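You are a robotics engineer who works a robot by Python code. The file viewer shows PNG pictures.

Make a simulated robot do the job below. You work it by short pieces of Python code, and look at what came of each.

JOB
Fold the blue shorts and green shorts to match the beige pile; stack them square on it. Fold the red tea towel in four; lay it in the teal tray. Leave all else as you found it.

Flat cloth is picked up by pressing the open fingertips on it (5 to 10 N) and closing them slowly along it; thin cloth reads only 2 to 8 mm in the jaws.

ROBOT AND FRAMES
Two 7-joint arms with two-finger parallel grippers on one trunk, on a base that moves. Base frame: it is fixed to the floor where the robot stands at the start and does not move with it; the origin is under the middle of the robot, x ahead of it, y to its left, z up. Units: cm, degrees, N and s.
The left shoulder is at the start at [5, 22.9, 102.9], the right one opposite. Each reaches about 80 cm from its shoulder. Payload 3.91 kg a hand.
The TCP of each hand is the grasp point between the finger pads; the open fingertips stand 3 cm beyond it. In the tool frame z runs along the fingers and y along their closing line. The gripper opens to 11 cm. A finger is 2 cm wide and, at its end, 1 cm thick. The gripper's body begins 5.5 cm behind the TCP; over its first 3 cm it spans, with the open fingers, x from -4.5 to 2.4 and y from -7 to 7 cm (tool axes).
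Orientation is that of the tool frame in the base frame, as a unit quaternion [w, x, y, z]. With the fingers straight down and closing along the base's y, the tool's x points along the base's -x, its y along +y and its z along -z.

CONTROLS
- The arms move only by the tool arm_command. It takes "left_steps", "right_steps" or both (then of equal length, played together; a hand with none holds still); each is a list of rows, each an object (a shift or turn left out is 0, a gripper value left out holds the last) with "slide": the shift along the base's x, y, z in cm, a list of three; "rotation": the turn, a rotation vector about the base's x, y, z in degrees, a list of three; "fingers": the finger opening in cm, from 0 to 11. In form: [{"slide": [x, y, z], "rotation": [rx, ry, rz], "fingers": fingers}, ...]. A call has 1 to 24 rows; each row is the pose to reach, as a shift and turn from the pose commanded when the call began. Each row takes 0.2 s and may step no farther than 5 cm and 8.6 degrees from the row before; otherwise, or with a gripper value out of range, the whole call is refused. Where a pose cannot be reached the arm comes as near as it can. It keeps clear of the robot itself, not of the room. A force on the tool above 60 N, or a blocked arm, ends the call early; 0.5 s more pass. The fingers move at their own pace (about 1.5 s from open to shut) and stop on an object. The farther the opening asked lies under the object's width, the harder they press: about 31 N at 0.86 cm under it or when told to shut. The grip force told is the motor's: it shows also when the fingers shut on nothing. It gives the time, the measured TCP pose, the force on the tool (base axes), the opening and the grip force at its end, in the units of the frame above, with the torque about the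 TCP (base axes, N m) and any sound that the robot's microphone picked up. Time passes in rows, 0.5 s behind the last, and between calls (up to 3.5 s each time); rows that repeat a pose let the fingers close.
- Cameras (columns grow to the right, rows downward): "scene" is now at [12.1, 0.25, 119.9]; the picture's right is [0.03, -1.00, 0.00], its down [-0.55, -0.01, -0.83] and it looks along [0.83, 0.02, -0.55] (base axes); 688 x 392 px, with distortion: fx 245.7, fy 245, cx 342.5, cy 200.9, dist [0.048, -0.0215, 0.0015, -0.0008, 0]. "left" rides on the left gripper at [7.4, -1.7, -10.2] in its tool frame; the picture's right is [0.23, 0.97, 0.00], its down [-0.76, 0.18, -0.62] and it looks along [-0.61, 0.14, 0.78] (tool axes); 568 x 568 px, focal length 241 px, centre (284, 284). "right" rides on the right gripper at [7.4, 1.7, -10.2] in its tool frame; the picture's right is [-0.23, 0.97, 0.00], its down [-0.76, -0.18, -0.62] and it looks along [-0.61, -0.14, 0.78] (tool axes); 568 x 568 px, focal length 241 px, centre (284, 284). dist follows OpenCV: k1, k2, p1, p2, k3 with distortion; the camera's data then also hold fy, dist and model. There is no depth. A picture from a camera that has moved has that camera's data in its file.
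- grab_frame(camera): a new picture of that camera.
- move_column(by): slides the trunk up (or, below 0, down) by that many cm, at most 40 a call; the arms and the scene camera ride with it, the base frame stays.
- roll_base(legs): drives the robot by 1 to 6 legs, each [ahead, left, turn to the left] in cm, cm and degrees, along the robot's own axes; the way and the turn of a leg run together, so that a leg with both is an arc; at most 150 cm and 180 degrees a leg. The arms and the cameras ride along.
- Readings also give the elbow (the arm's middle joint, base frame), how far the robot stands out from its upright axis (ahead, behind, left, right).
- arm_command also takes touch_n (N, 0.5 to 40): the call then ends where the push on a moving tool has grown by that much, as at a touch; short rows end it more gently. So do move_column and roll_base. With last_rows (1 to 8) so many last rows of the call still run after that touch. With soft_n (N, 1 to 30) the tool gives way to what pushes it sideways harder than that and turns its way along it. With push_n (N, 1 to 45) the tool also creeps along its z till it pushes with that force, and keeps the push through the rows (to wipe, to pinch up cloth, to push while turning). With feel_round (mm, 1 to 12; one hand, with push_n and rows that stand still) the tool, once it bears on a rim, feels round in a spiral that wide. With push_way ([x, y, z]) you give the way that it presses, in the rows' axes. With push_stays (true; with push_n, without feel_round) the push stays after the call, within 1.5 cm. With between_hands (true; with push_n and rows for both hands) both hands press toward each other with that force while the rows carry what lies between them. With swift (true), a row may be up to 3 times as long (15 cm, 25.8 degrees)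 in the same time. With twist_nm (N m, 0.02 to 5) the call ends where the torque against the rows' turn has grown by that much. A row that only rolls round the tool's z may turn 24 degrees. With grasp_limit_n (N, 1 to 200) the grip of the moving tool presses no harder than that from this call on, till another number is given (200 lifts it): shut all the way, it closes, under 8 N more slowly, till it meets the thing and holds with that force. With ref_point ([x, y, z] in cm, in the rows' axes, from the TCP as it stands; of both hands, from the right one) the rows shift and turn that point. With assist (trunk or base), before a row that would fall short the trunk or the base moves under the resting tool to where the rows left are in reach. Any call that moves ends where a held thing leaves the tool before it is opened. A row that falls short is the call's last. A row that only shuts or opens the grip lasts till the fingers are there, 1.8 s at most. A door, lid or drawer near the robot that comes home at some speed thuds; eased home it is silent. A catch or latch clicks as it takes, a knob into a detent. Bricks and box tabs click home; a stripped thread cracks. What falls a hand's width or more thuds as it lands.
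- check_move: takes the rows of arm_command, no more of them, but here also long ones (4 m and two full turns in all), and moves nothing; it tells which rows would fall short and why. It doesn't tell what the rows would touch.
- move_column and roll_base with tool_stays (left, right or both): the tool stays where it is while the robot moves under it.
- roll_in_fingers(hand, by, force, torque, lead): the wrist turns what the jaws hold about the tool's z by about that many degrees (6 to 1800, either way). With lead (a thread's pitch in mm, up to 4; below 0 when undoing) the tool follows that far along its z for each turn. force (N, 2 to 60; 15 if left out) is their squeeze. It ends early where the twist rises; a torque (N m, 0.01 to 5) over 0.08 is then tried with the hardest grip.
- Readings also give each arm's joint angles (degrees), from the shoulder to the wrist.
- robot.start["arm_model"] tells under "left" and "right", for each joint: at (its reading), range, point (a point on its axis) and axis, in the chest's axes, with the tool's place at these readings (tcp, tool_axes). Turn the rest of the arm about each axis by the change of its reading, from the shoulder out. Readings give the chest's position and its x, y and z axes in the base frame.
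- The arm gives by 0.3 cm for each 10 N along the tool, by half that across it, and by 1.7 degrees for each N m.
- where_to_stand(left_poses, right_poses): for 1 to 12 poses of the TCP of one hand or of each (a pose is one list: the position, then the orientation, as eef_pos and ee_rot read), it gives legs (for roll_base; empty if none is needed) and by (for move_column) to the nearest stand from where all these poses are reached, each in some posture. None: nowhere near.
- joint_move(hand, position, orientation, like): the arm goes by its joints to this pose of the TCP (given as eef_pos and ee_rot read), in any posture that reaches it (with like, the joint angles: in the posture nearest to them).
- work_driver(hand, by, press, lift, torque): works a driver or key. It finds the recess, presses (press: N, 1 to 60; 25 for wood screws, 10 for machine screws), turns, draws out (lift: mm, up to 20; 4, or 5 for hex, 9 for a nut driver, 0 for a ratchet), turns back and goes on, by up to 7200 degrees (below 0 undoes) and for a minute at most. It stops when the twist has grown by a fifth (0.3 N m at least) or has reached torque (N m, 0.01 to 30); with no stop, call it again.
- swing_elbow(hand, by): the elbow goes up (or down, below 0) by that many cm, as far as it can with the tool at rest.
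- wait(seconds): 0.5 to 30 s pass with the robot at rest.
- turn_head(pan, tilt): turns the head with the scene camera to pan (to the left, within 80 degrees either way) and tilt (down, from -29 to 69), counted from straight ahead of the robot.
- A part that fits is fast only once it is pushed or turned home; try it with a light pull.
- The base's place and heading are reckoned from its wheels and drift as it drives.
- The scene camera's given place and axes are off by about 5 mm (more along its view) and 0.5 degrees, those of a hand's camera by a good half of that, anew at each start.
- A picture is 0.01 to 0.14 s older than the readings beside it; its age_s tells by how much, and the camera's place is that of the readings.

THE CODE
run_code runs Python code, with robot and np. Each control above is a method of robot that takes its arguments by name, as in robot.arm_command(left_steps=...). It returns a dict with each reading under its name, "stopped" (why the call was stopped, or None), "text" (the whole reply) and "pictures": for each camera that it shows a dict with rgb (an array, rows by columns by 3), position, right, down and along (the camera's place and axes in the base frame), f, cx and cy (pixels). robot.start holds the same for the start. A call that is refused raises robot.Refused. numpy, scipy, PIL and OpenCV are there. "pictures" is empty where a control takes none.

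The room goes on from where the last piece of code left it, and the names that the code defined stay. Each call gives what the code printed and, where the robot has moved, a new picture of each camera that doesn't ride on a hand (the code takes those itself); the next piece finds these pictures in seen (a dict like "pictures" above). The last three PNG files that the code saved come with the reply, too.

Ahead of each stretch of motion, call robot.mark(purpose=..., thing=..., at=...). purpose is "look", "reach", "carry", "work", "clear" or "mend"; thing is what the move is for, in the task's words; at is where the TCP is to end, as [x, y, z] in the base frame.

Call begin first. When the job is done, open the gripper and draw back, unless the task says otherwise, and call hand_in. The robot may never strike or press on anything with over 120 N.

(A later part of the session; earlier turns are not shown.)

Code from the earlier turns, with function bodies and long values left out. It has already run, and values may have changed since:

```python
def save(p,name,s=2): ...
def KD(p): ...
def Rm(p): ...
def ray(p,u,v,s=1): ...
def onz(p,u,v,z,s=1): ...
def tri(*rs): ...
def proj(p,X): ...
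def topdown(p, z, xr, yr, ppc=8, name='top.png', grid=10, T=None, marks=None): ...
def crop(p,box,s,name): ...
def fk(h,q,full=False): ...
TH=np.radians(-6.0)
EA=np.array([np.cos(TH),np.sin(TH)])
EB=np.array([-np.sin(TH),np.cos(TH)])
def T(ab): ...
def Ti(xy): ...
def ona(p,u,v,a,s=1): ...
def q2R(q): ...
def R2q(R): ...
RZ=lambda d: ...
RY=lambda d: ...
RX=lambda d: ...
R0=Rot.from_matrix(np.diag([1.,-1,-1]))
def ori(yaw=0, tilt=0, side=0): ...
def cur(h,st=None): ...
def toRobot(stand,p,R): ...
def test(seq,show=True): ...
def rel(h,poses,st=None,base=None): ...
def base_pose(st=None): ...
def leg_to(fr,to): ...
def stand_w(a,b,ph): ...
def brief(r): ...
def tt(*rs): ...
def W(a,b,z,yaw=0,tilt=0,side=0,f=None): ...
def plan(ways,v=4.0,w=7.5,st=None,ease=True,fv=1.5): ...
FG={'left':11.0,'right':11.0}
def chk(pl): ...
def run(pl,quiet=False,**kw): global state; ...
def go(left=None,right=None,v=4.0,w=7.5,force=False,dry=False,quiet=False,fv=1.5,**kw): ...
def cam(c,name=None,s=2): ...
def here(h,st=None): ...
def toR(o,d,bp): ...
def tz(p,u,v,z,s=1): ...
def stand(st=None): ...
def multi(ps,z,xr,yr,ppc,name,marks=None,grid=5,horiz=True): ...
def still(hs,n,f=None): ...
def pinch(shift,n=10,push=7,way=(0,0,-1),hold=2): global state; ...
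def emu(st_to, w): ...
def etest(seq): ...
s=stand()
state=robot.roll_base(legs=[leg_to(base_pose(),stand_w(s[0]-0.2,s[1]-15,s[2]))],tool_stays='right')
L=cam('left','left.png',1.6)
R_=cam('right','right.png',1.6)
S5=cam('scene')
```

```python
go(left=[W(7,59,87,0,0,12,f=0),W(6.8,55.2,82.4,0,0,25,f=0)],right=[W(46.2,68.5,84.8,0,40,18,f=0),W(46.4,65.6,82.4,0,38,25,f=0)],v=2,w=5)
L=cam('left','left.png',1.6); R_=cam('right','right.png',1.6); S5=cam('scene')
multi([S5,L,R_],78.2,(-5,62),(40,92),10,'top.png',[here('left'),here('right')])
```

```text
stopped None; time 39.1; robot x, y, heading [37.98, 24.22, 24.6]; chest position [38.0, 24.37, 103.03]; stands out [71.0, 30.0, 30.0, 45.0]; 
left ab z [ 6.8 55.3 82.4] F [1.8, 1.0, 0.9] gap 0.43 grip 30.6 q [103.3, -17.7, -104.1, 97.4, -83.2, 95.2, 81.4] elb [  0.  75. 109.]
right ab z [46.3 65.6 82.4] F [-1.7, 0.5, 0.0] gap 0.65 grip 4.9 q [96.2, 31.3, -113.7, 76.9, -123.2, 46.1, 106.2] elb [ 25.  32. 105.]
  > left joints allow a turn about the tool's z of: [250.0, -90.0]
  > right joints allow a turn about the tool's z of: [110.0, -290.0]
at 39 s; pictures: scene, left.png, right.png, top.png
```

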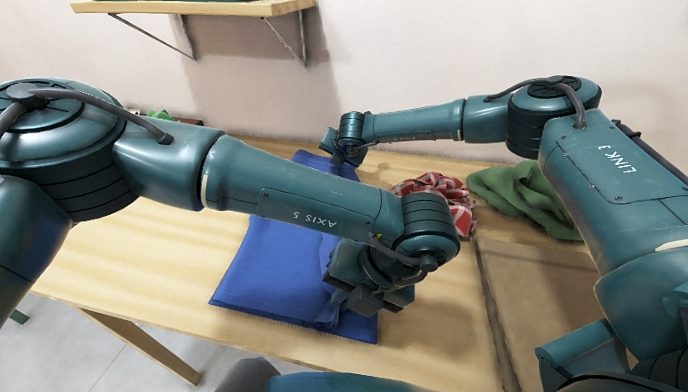

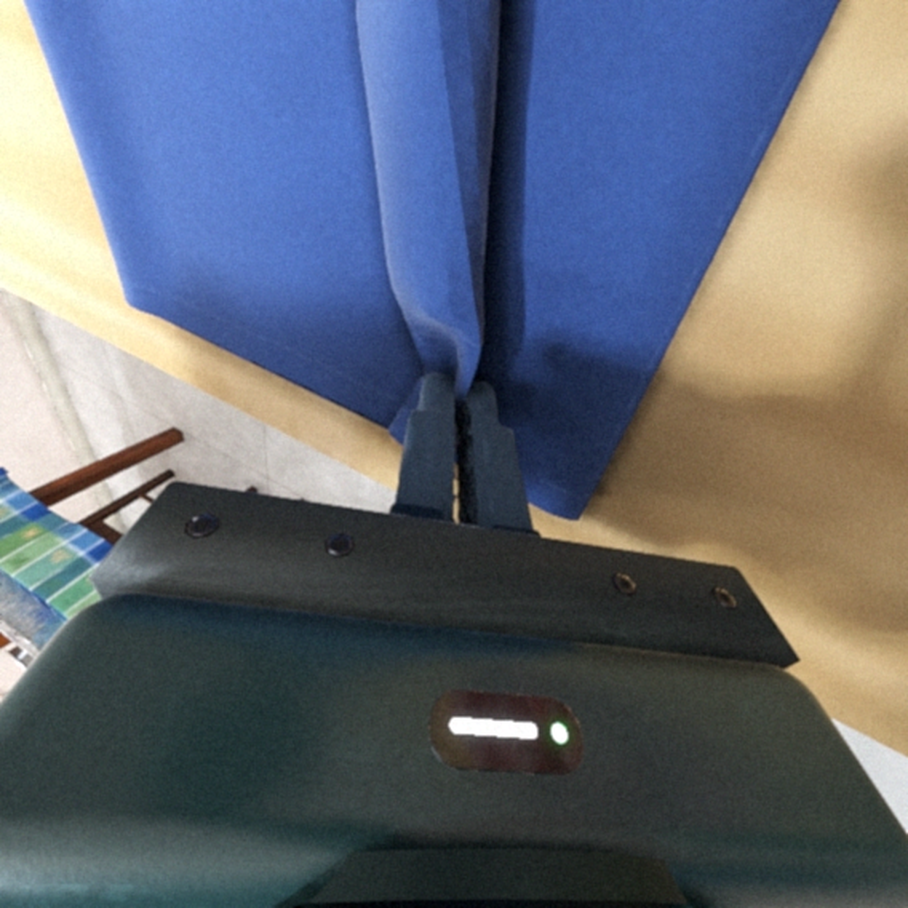

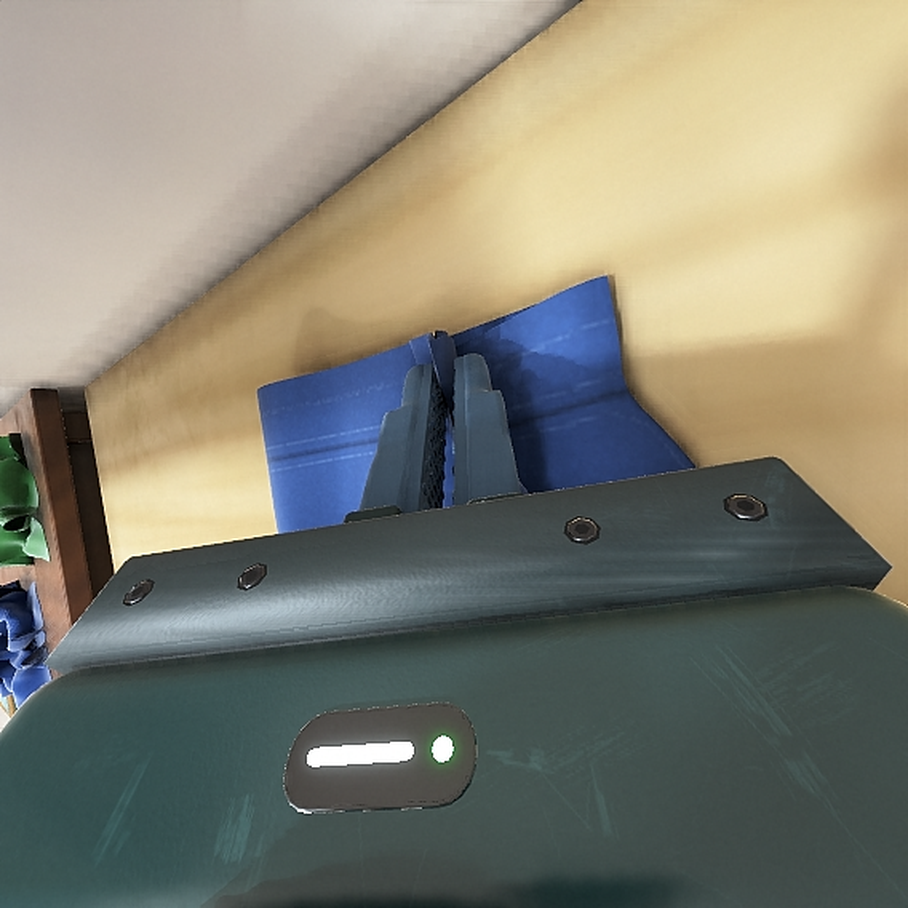

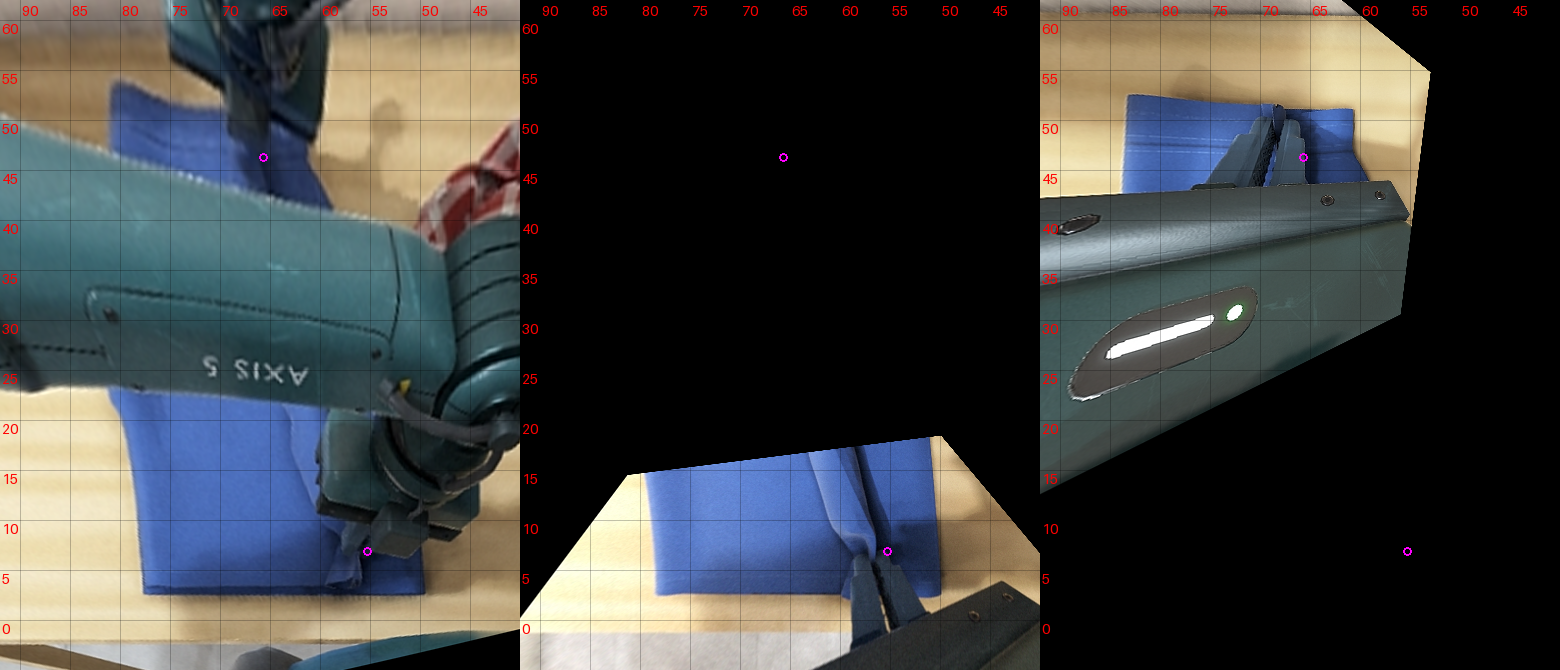

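```python
robot.mark(purpose='clear',thing='blue shorts',at=[*T([7,50]),85])
go(left=[W(6.8,54.2,82.7,0,0,25,f=4.5),W(6.8,50,84.5,0,0,18,f=5.5)],right=[W(46.4,64.6,82.7,0,38,25,f=4.5),W(46.4,60,84.5,0,38,18,f=5.5)],v=1.5,w=5,fv=1.2)
L=cam('left','left.png',1.6); R_=cam('right','right.png',1.6); S5=cam('scene')
multi([S5,L,R_],78.2,(-5,62),(40,92),10,'top.png',[here('left'),here('right')])
```

```text
stopped None; time 41.4; robot x, y, heading [37.98, 24.21, 24.6]; chest position [38.01, 24.34, 102.9]; stands out [70.0, 30.0, 30.0, 48.0]; 
left ab z [ 6.8 49.9 84.5] F [-0.4, 0.1, 0.4] gap 5.55 grip 0.0 q [103.3, -22.1, -98.0, 92.5, -80.5, 94.7, 81.5] elb [  1.  73. 109.]
right ab z [46.5 60.  84.5] F [0.2, 0.8, 0.2] gap 5.36 grip 0.1 q [102.3, 38.3, -116.7, 84.2, -119.2, 51.1, 99.3] elb [ 24.  28. 107.]
  > left joints allow a turn about the tool's z of: [250.0, -90.0]
  > right joints allow a turn about the tool's z of: [80.0, -280.0]
at 41 s; pictures: scene, left.png, right.png, top.png
```

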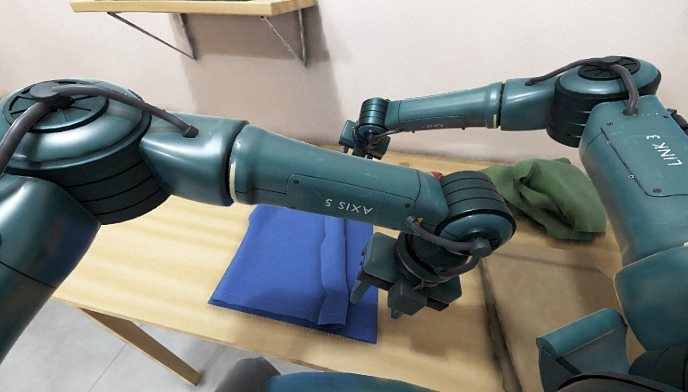

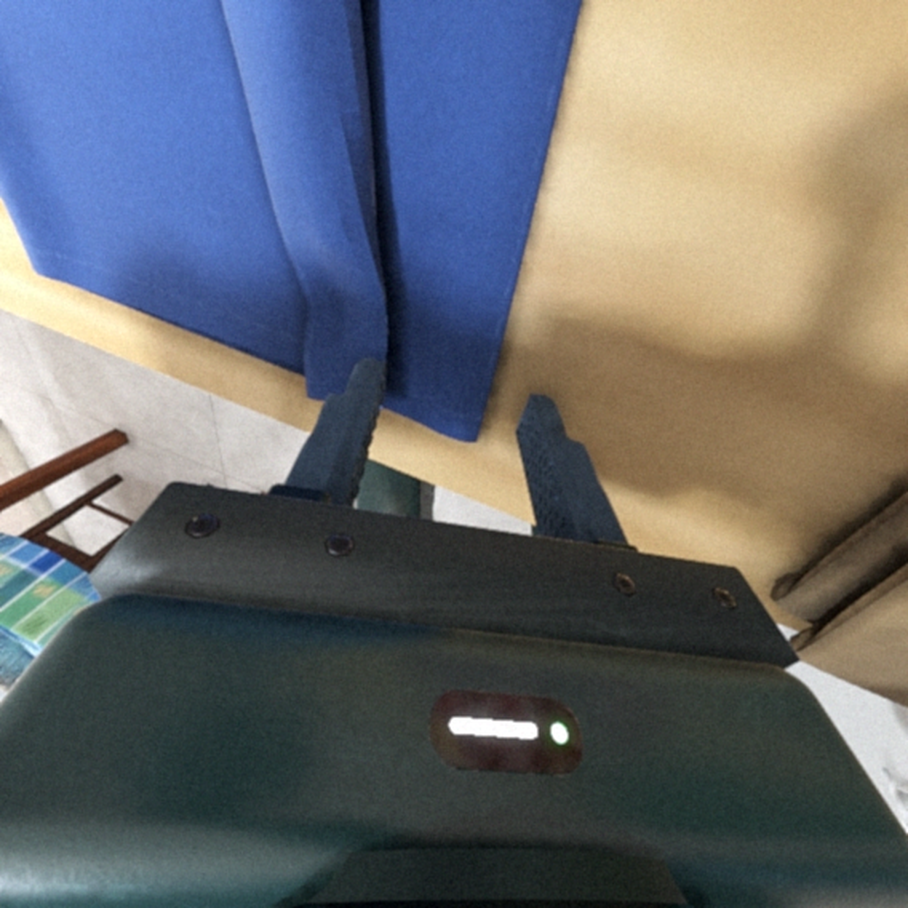

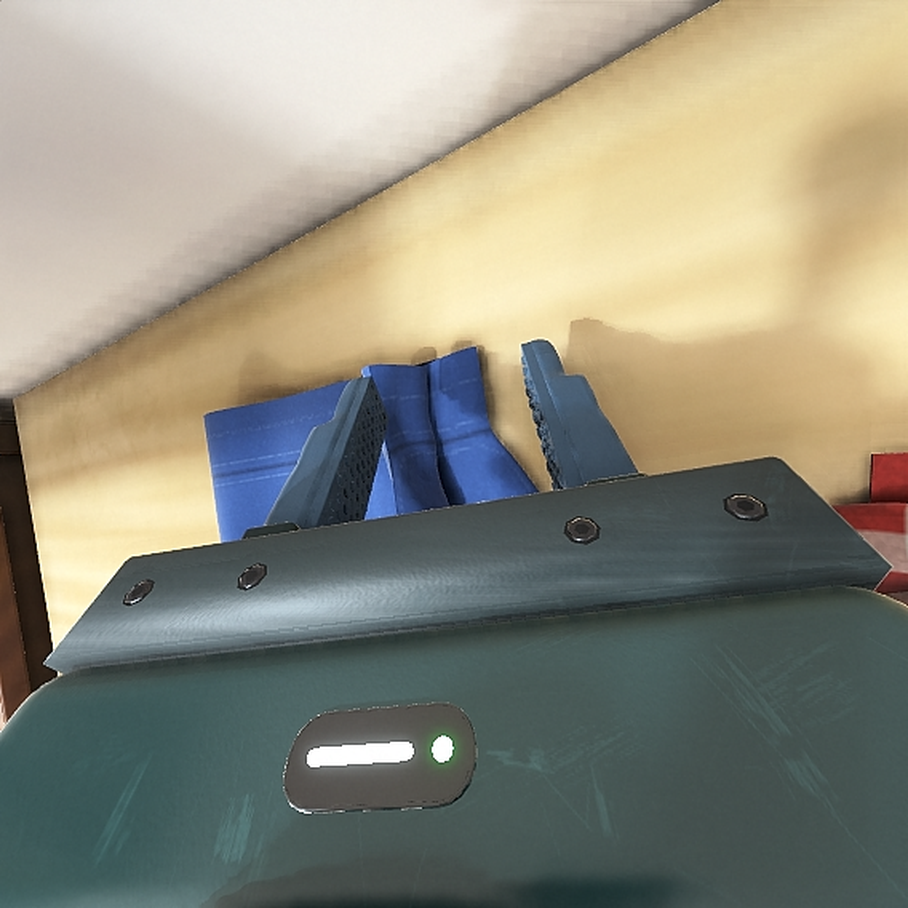

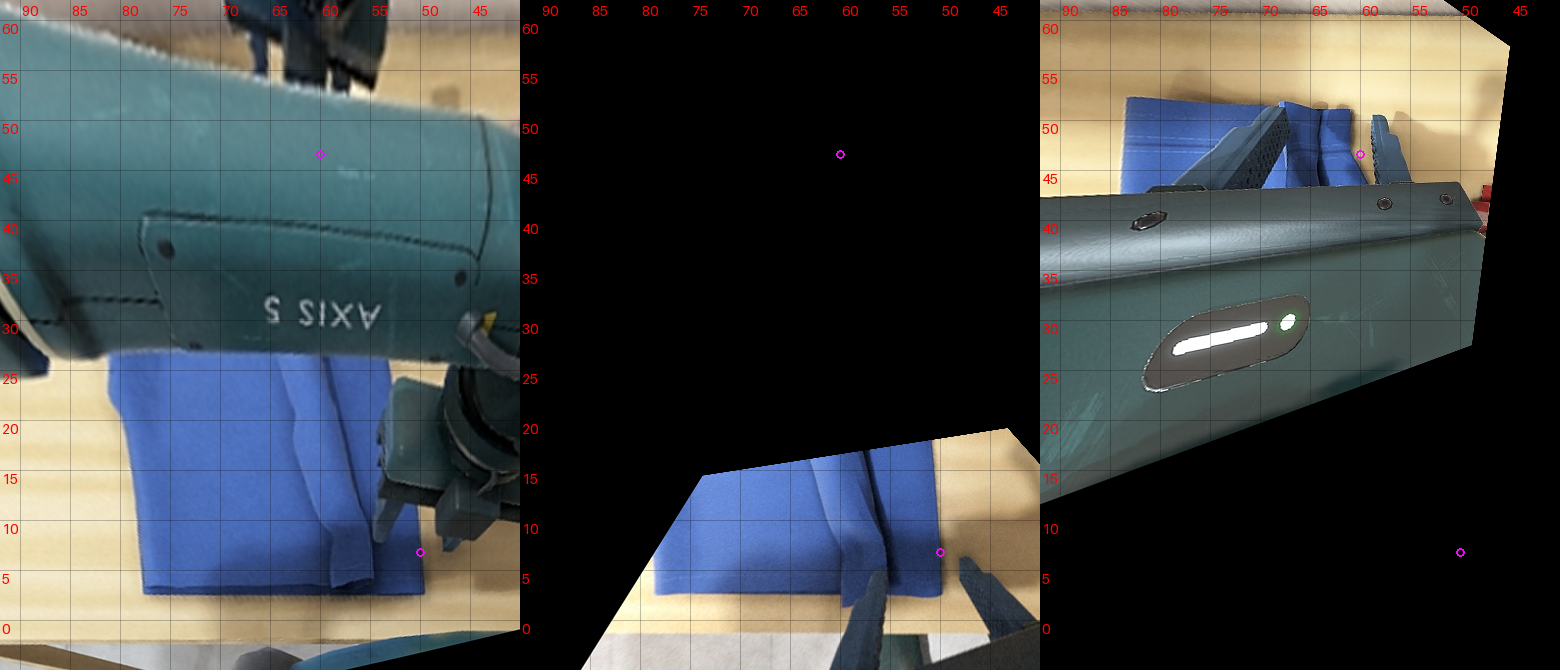

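```python
robot.mark(purpose='mend',thing='blue shorts',at=[*T([11.5,64.5]),82])
wl=[W(9,58,86,-40,0,8,f=9),W(11.3,64.8,85,-76,0,0,f=10.5),W(11.3,64.8,82.8,-76,0,0,f=10.5)]
wr=[W(42,65,86.5,50,22,8,f=9),W(38.5,69.8,85,102,12,0,f=10.5),W(38.5,69.8,82.8,102,12,0,f=10.5)]
pl=go(left=wl+[W(14,50,81.8,-76)],right=wr+[W(41,54,81.8,102,5)],dry=True)
go(left=wl,right=wr,v=3)
L=cam('left','left.png',1.6); R_=cam('right','right.png',1.6); S5=cam('scene')
multi([S5,L,R_],78.8,(-5,62),(40,92),10,'top.png',[here('left'),here('right')])
```

```text
CHECK 27 every row is in reach
stopped None; time 45.2; robot x, y, heading [37.98, 24.21, 24.6]; chest position [38.0, 24.32, 102.95]; stands out [70.0, 30.0, 32.0, 36.0]; 
left ab z [11.3 64.8 82.8] F [-0.3, 0.0, 0.6] gap 10.35 grip 0.0 q [93.9, 11.2, -96.0, 101.9, -87.3, 84.3, -16.4] elb [ -5.  89. 105.]
right ab z [38.5 69.8 82.8] F [0.0, 0.1, -0.1] gap 10.35 grip 0.0 q [92.8, 16.0, -101.3, 46.9, -72.6, 75.2, -42.4] elb [ 23.  41. 104.]
  > left joints allow a turn about the tool's z of: [150.0, -190.0]
  > right joints allow a turn about the tool's z of: [220.0, -130.0]
at 45 s; pictures: scene, left.png, right.png, top.png
```

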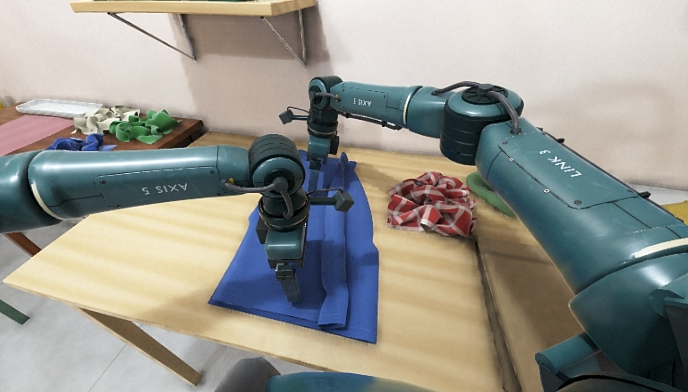

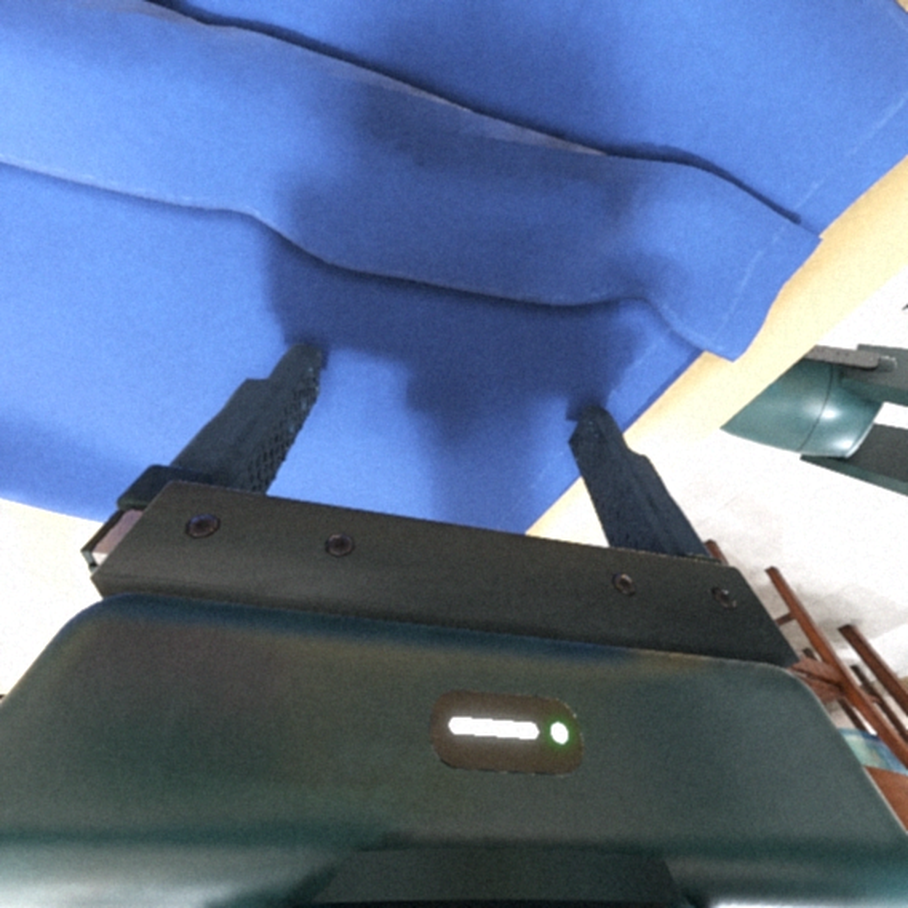

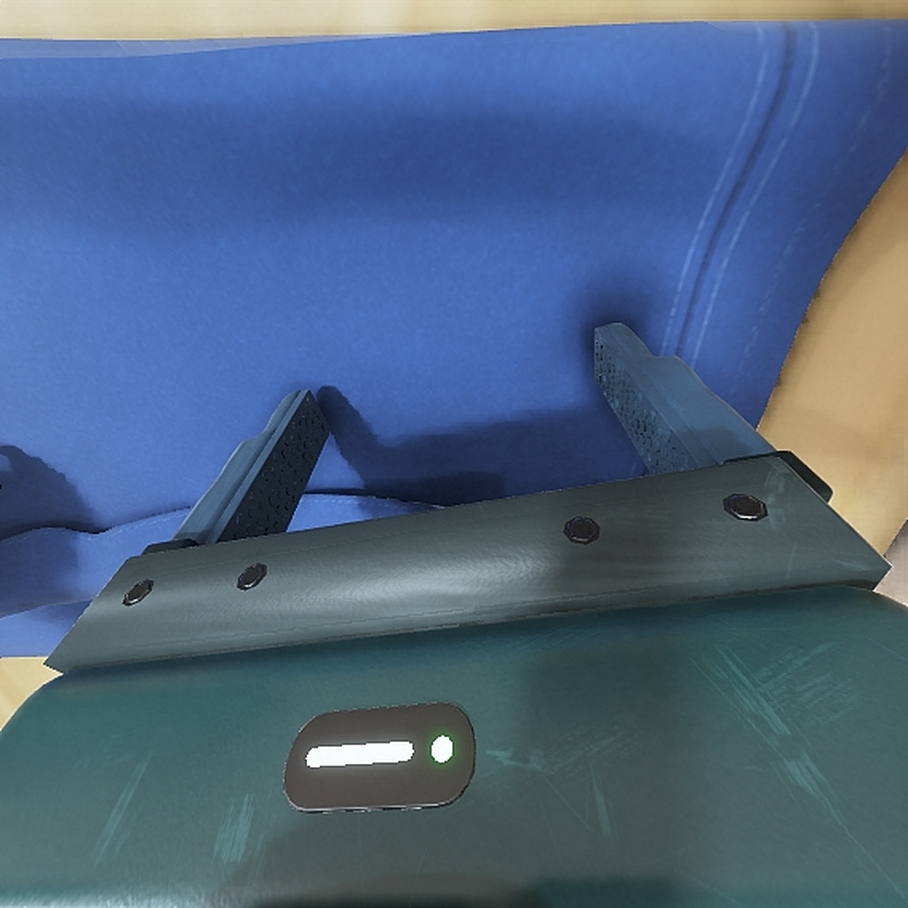

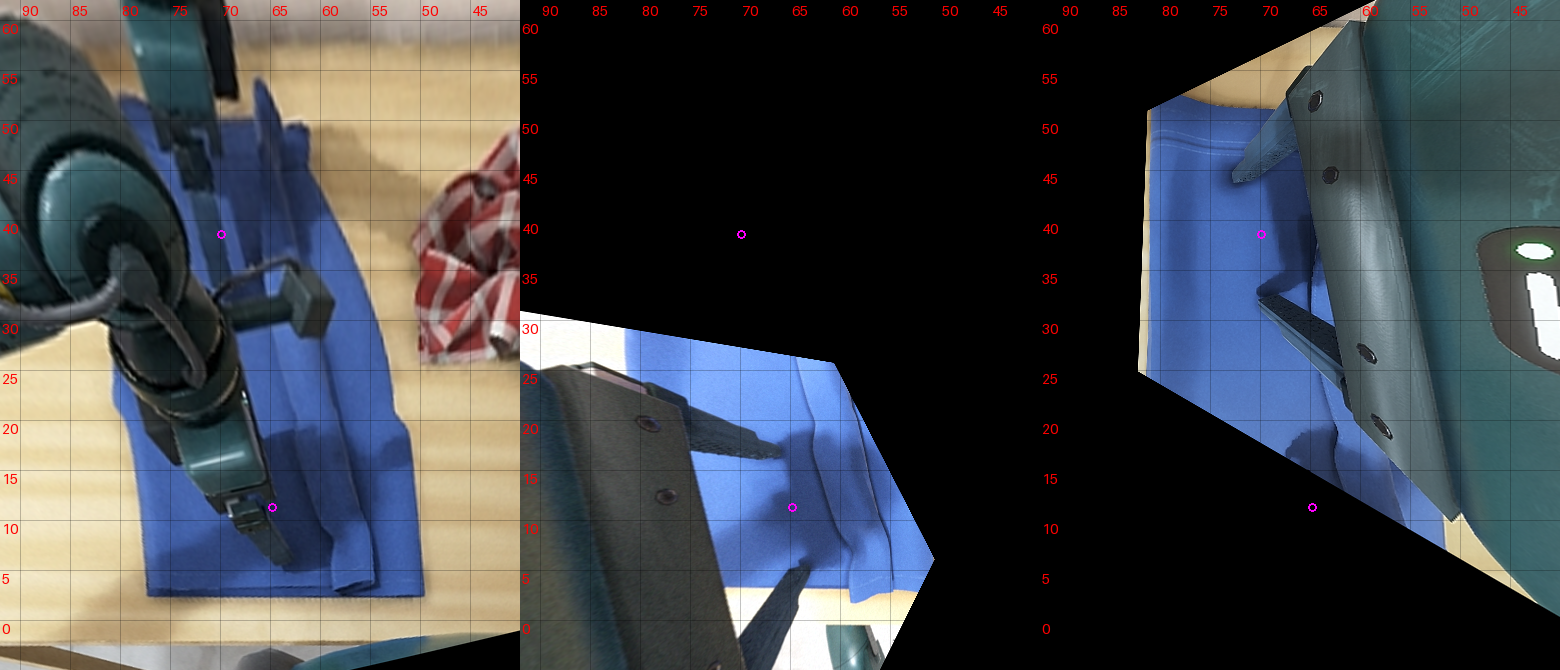

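```python
state=robot.arm_command(**still(['left','right'],6),push_n=2.5,push_way=[0,0,-1]); brief(state)
print(here('left'),here('right'))
```

```text
stopped None; time 46.7; robot x, y, heading [37.98, 24.21, 24.6]; chest position [38.02, 24.33, 102.95]; stands out [70.0, 30.0, 32.0, 36.0]; 
left ab z [11.3 64.8 82.3] F [-0.3, -0.1, 0.5] gap 10.35 grip 0.0 q [93.4, 11.2, -96.5, 102.0, -87.9, 83.9, -16.3] elb [ -5.  89. 105.]
right ab z [38.5 69.8 82.1] F [0.2, 0.3, -0.2] gap 10.35 grip 0.0 q [92.2, 16.0, -101.4, 46.9, -72.9, 74.6, -42.4] elb [ 23.  41. 104.]
  > left joints allow a turn about the tool's z of: [150.0, -190.0]
  > right joints allow a turn about the tool's z of: [220.0, -130.0]
[11.27688774 64.81381259 82.31      ] [38.52607272 69.78938473 82.14      ]
at 47 s; pictures: scene
```

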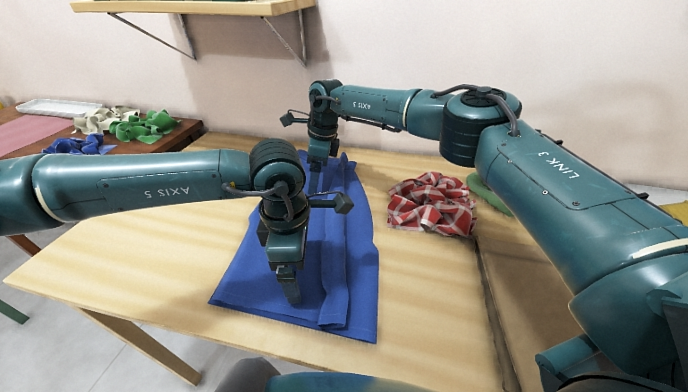

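```python
state=robot.arm_command(**still(['left','right'],12),push_n=3,push_way=[0,0,-1]); brief(state)
print(here('left'),here('right'))
```

```text
stopped None; time 49.3; robot x, y, heading [37.98, 24.21, 24.6]; chest position [37.98, 24.33, 102.99]; stands out [70.0, 30.0, 32.0, 36.0]; 
left ab z [11.2 64.8 81.3] F [0.0, 0.1, 2.0] gap 10.32 grip 0.1 q [92.5, 11.1, -97.3, 101.9, -89.0, 83.0, -16.2] elb [ -5.  89. 104.]
right ab z [38.5 69.8 81.3] F [0.0, 0.1, 3.4] gap 10.38 grip 0.5 q [91.4, 15.9, -101.5, 46.7, -73.2, 73.8, -42.6] elb [ 23.  41. 103.]
  > left joints allow a turn about the tool's z of: [150.0, -190.0]
  > right joints allow a turn about the tool's z of: [220.0, -130.0]
[11.21617114 64.8174861  81.32      ] [38.49310121 69.81608453 81.31      ]
at 49 s; pictures: scene
```

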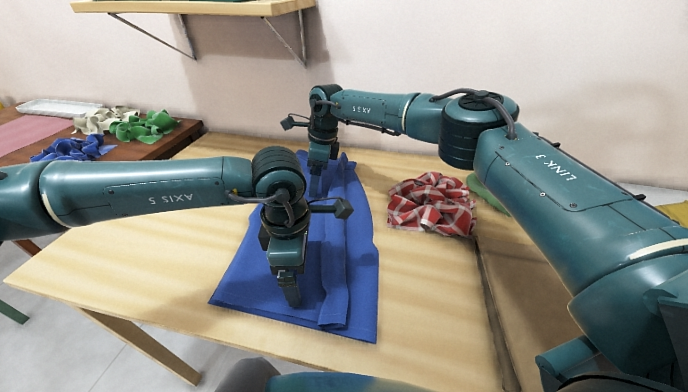

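```python
robot.mark(purpose='mend',thing='blue shorts',at=[*T([13,54]),81.7])
go(left=[W(11.2,64.5,81.72,-76,0,0),W(12.6,55,81.72,-76,0,0)],right=[W(38.5,69.5,81.72,102,12,0),W(39.8,60,81.72,102,12,0)],v=1.2)
L=cam('left','left.png',1.6); R_=cam('right','right.png',1.6); S5=cam('scene')
multi([S5,L,R_],78.6,(-5,62),(40,92),10,'top.png',[here('left'),here('right')])
```

```text
stopped None; time 51.8; robot x, y, heading [37.98, 24.21, 24.6]; chest position [38.01, 24.35, 102.98]; stands out [66.0, 30.0, 30.0, 46.0]; 
left ab z [12.6 55.  81.6] F [-0.1, 0.2, 0.3] gap 10.35 grip 0.0 q [91.9, -5.5, -95.9, 92.5, -88.3, 83.7, -9.0] elb [ -1.  82. 104.]
right ab z [39.8 60.  81.6] F [-0.3, 1.0, 0.2] gap 10.35 grip 0.1 q [93.4, 34.6, -102.0, 66.0, -75.0, 72.9, -42.2] elb [ 25.  31. 104.]
  > left joints allow a turn about the tool's z of: [160.0, -180.0]
  > right joints allow a turn about the tool's z of: [220.0, -130.0]
at 52 s; pictures: scene, left.png, right.png, top.png
```

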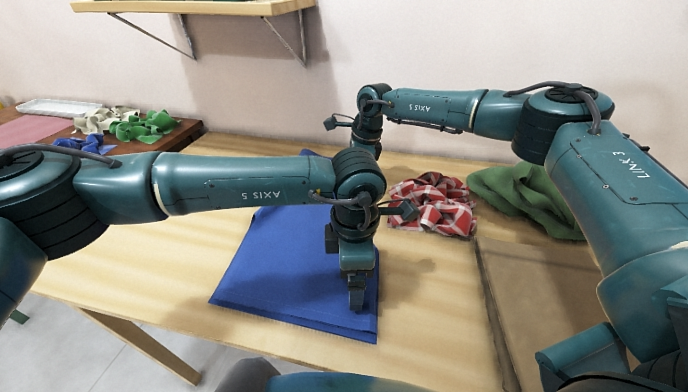

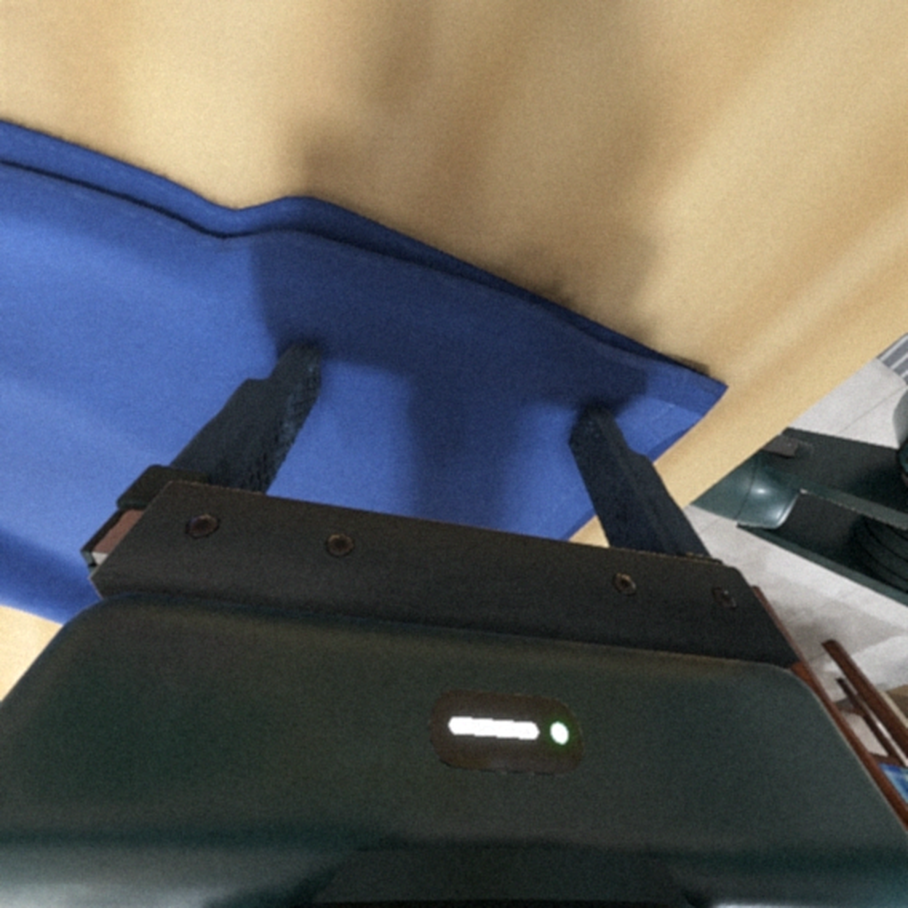

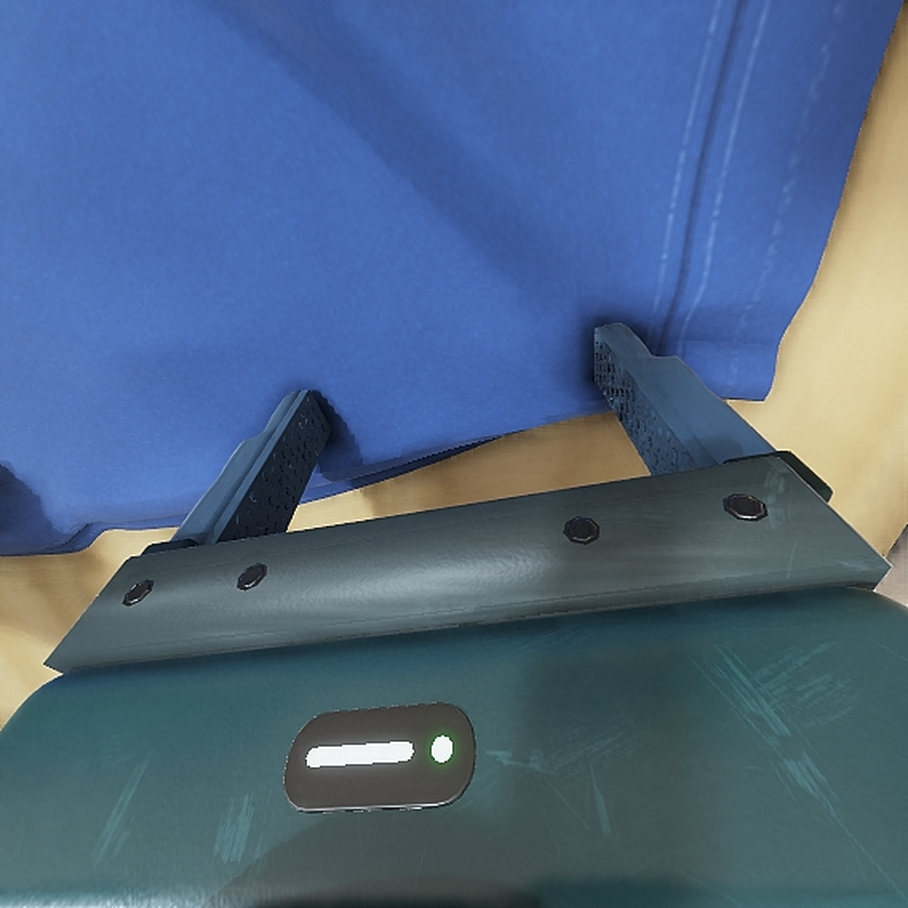

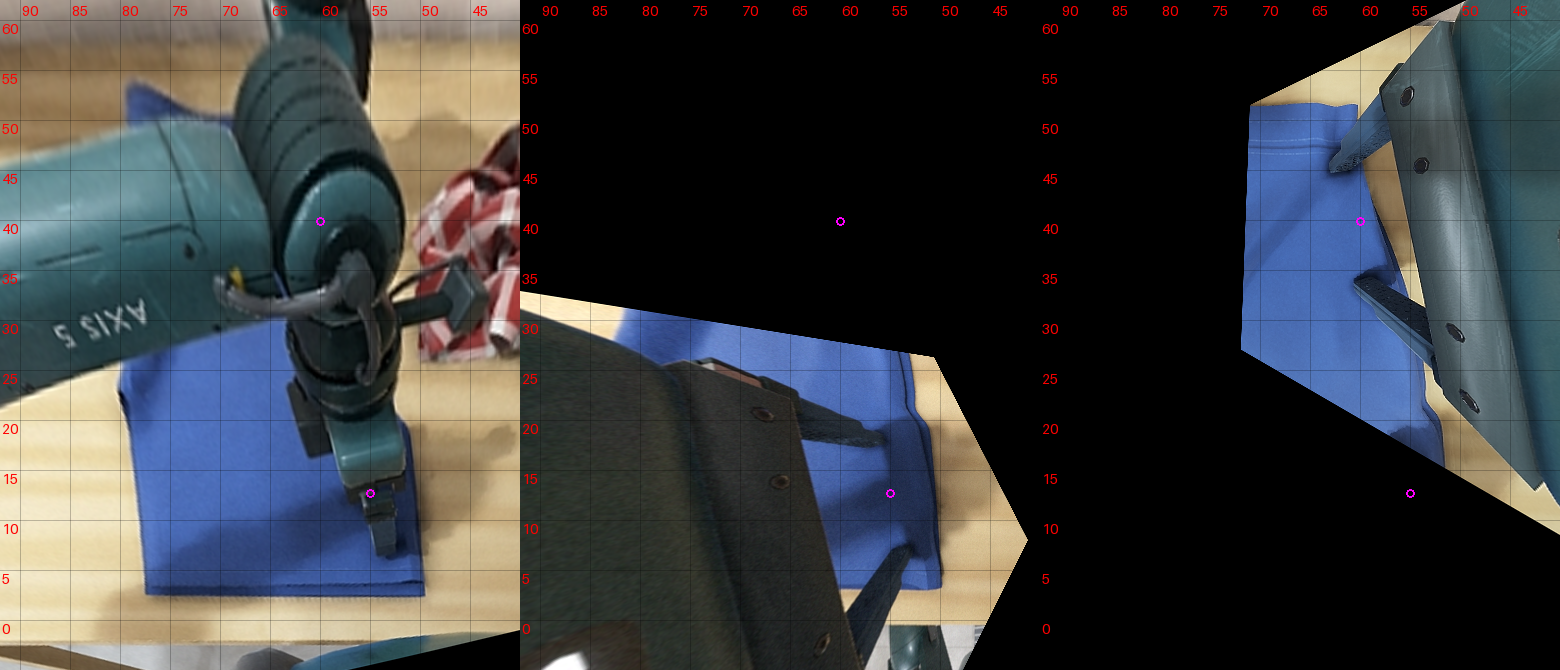

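```python
s=stand(); s1=(-42,17,0)
def Wt(a,b,z,yaw,lean=0,f=None,side=0):
    # lean>0: fingers point away from the robot (+a), whatever the yaw
    return (np.r_[T([a,b]),z],RZ(np.degrees(TH))*RX(side)*RY(-lean)*RZ(yaw)*R0,f)
for yr,mid in ((90,90),(-90,0)):
    print(yr)
    etest([(s,Wt(18,68,87,-85),Wt(34,57,87,mid)),(s,Wt(24.8,78.3,81.3,-90),Wt(24.8,56,81.3,yr)),(s,Wt(23,76,96,-90,10),Wt(23,53.7,96,yr,10)),(s,Wt(18,70,110,-90,35),Wt(18,47.7,110,yr,35)),
      (s1,Wt(10,28.5,110,-90,35),Wt(10,6.2,110,yr,35)),(s1,Wt(24,28.5,104,-90,35),Wt(24,6.2,104,yr,35)),(s1,Wt(3,28.5,85,-90,45),Wt(3,6.2,85,yr,45))])
```

```text
90
every row is in reach
-90
right hand would fall short: row 4, 5 (row 4: joint 3, 7 at its end (1 is at the shoulder); short by 12.7 cm and 31.0 degrees; the last pose is in reach with the trunk moved by -20.0 cm; with assist the robot looks for a place from which the rows are in reach)
at 52 s; pictures: scene
```

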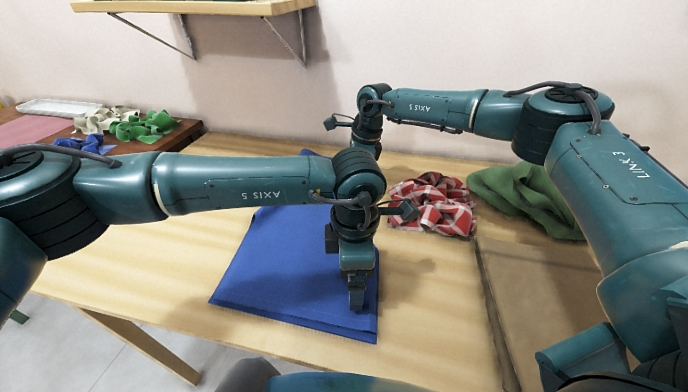

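```python
robot.mark(purpose='reach',thing='blue shorts',at=[*T([24.8,78.8]),81.3])
go(left=[Wt(13,56,85,-78,f=9),Wt(19,74,86.5,-86,f=7),Wt(24.8,78.9,84,-90,f=6)],right=[W(39.8,59.5,85,100,8,f=9),Wt(34,56,86.5,95,f=7),Wt(24.8,55.4,84,90,f=6)],v=3.5)
L=cam('left','left.png',1.6); R_=cam('right','right.png',1.6); S5=cam('scene')
multi([S5,L,R_],78.5,(-5,62),(40,92),10,'top.png',[here('left'),here('right')])
```

```text
stopped None; time 54.7; robot x, y, heading [37.98, 24.21, 24.6]; chest position [38.0, 24.36, 102.87]; stands out [62.0, 30.0, 31.0, 49.0]; 
left ab z [24.8 78.9 84. ] F [-0.3, 0.0, 0.3] gap 6.17 grip 0.1 q [91.7, 6.6, -93.2, 57.9, -86.9, 88.5, -69.9] elb [ -4.  87. 104.]
right ab z [24.7 55.4 84. ] F [-0.1, 0.5, 0.1] gap 6.11 grip 0.0 q [104.8, 43.1, -108.5, 107.0, -82.1, 79.2, 2.2] elb [ 24.  26. 108.]
  > left joints allow a turn about the tool's z of: [100.0, -240.0]
  > right joints allow a turn about the tool's z of: [170.0, -170.0]
at 55 s; pictures: scene, left.png, right.png, top.png
```

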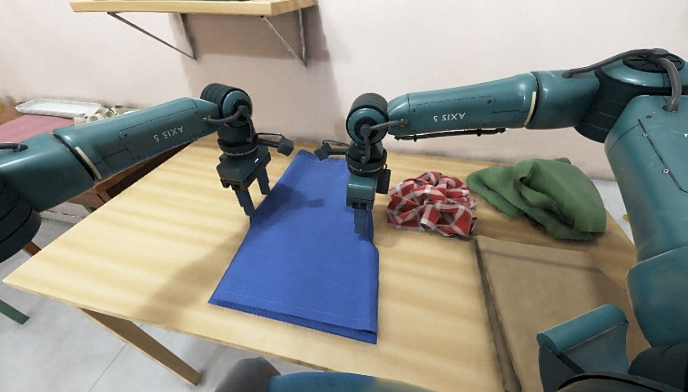

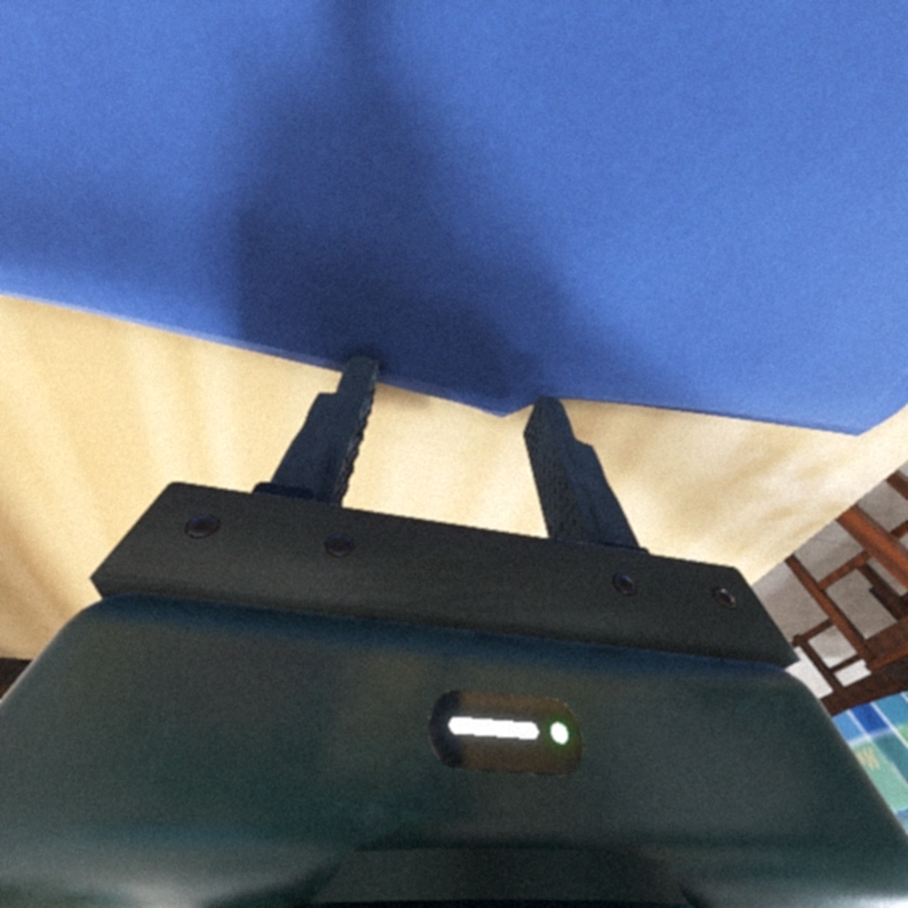

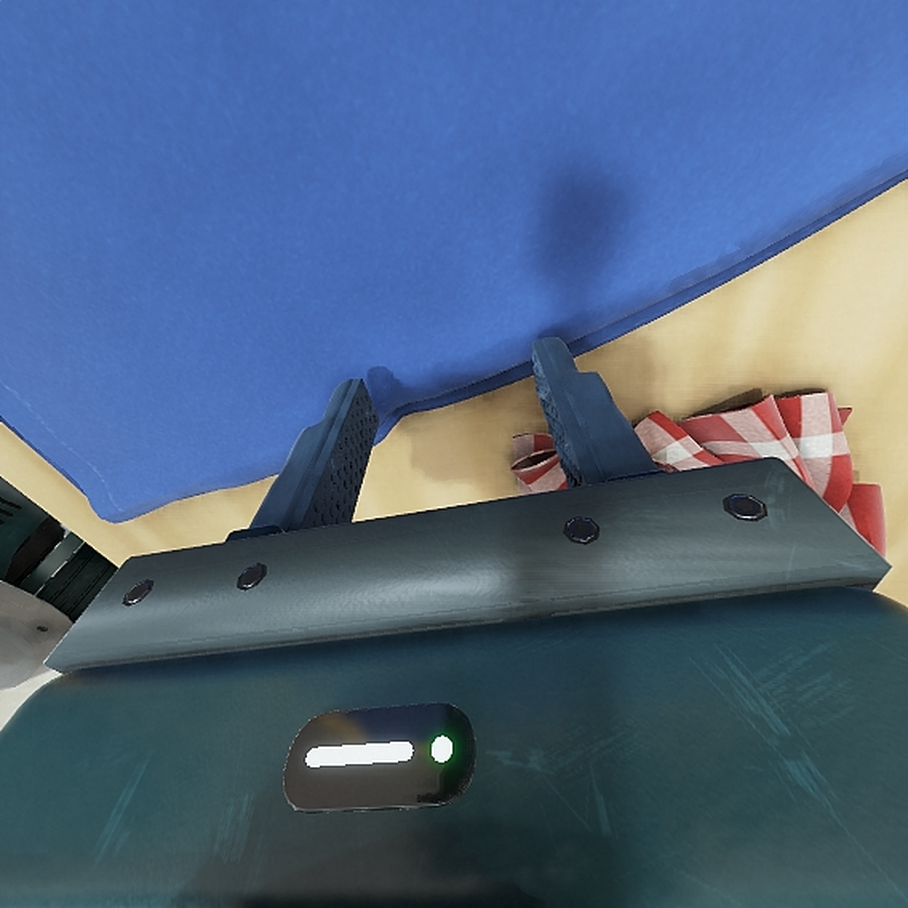

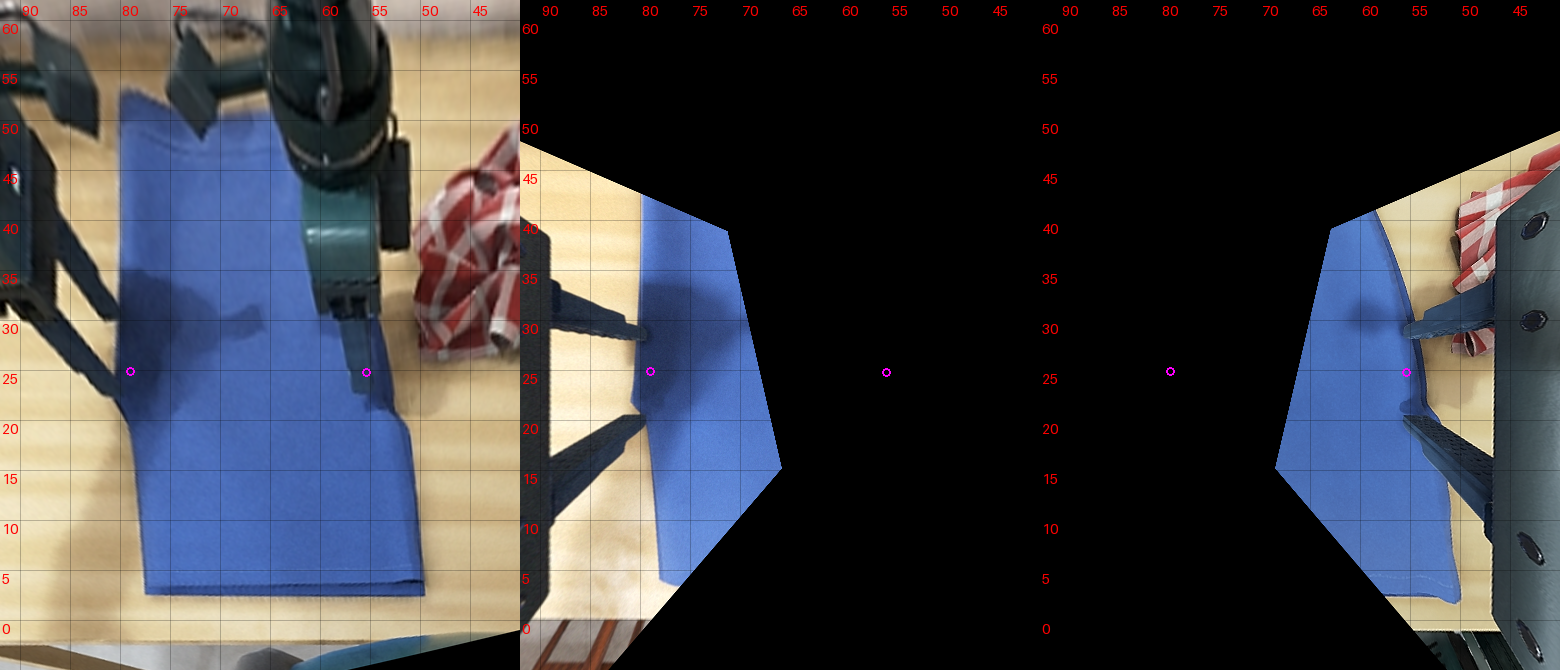

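```python
def pinch(hs,push=7,way=(0,0,-1),pre=5,step=0.8,shift=None):
    global state
    n=max(int(np.ceil((FG[h]-1.6)/step)) for h in hs); kw={}
    for h in hs:
        f0=FG[h]; s=(shift or {}).get(h,(0,0)); s=np.r_[s[0]*EA+s[1]*EB,0]
        fs=[f0]*pre+list(np.linspace(f0,1.6,n+1)[1:])+[0,0]
        kw[h+'_steps']=[dict(slide=(s*(1-f/f0)).round(3).tolist(),fingers=round(float(f),2)) for f in fs]; FG[h]=0.0
    state=robot.arm_command(**kw,push_n=push,push_way=list(way)); brief(state)
go(left=[Wt(24.8,78.2,81.8,-90,f=6)],right=[Wt(24.8,56.2,81.8,90,f=6)],v=1.5,quiet=True)
state=robot.arm_command(**still(['left','right'],6),push_n=8,push_way=[0,0,-1]); brief(state)
pinch(['left','right'],push=8,pre=0)
L=cam('left','left.png',1.6); R_=cam('right','right.png',1.6); S5=cam('scene','scene.png',2)
```

```text
stopped None; time 57.3; robot x, y, heading [37.98, 24.21, 24.6]; chest position [37.92, 24.31, 102.9]; stands out [62.0, 30.0, 31.0, 49.0]; 
left ab z [24.8 78.2 81.3] F [-0.6, 1.4, 7.4] gap 5.86 grip 0.1 q [89.3, 6.0, -94.3, 58.2, -88.5, 85.7, -68.9] elb [ -4.  87. 102.]
right ab z [24.9 56.2 81.2] F [-0.2, -1.3, 8.2] gap 6.01 grip 0.0 q [101.2, 41.2, -109.4, 104.9, -84.7, 76.4, 2.4] elb [ 24.  27. 107.]
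  > left joints allow a turn about the tool's z of: [100.0, -240.0]
  > right joints allow a turn about the tool's z of: [170.0, -170.0]
stopped None; time 60.8; robot x, y, heading [37.98, 24.21, 24.6]; chest position [37.92, 24.32, 102.89]; stands out [62.0, 30.0, 31.0, 49.0]; 
left ab z [24.8 78.  81.3] F [-0.3, -0.8, 8.2] gap 0.68 grip 23.4 q [89.3, 6.0, -94.4, 58.5, -88.5, 85.6, -68.6] elb [ -4.  87. 102.]
right ab z [24.8 56.3 81.2] F [-0.2, 1.0, 7.5] gap 0.74 grip 22.8 q [101.3, 41.1, -109.3, 105.2, -84.9, 76.5, 2.7] elb [ 24.  27. 107.]
  > left joints allow a turn about the tool's z of: [100.0, -240.0]
  > right joints allow a turn about the tool's z of: [170.0, -170.0]
at 61 s; pictures: scene, left.png, right.png, scene.png
```

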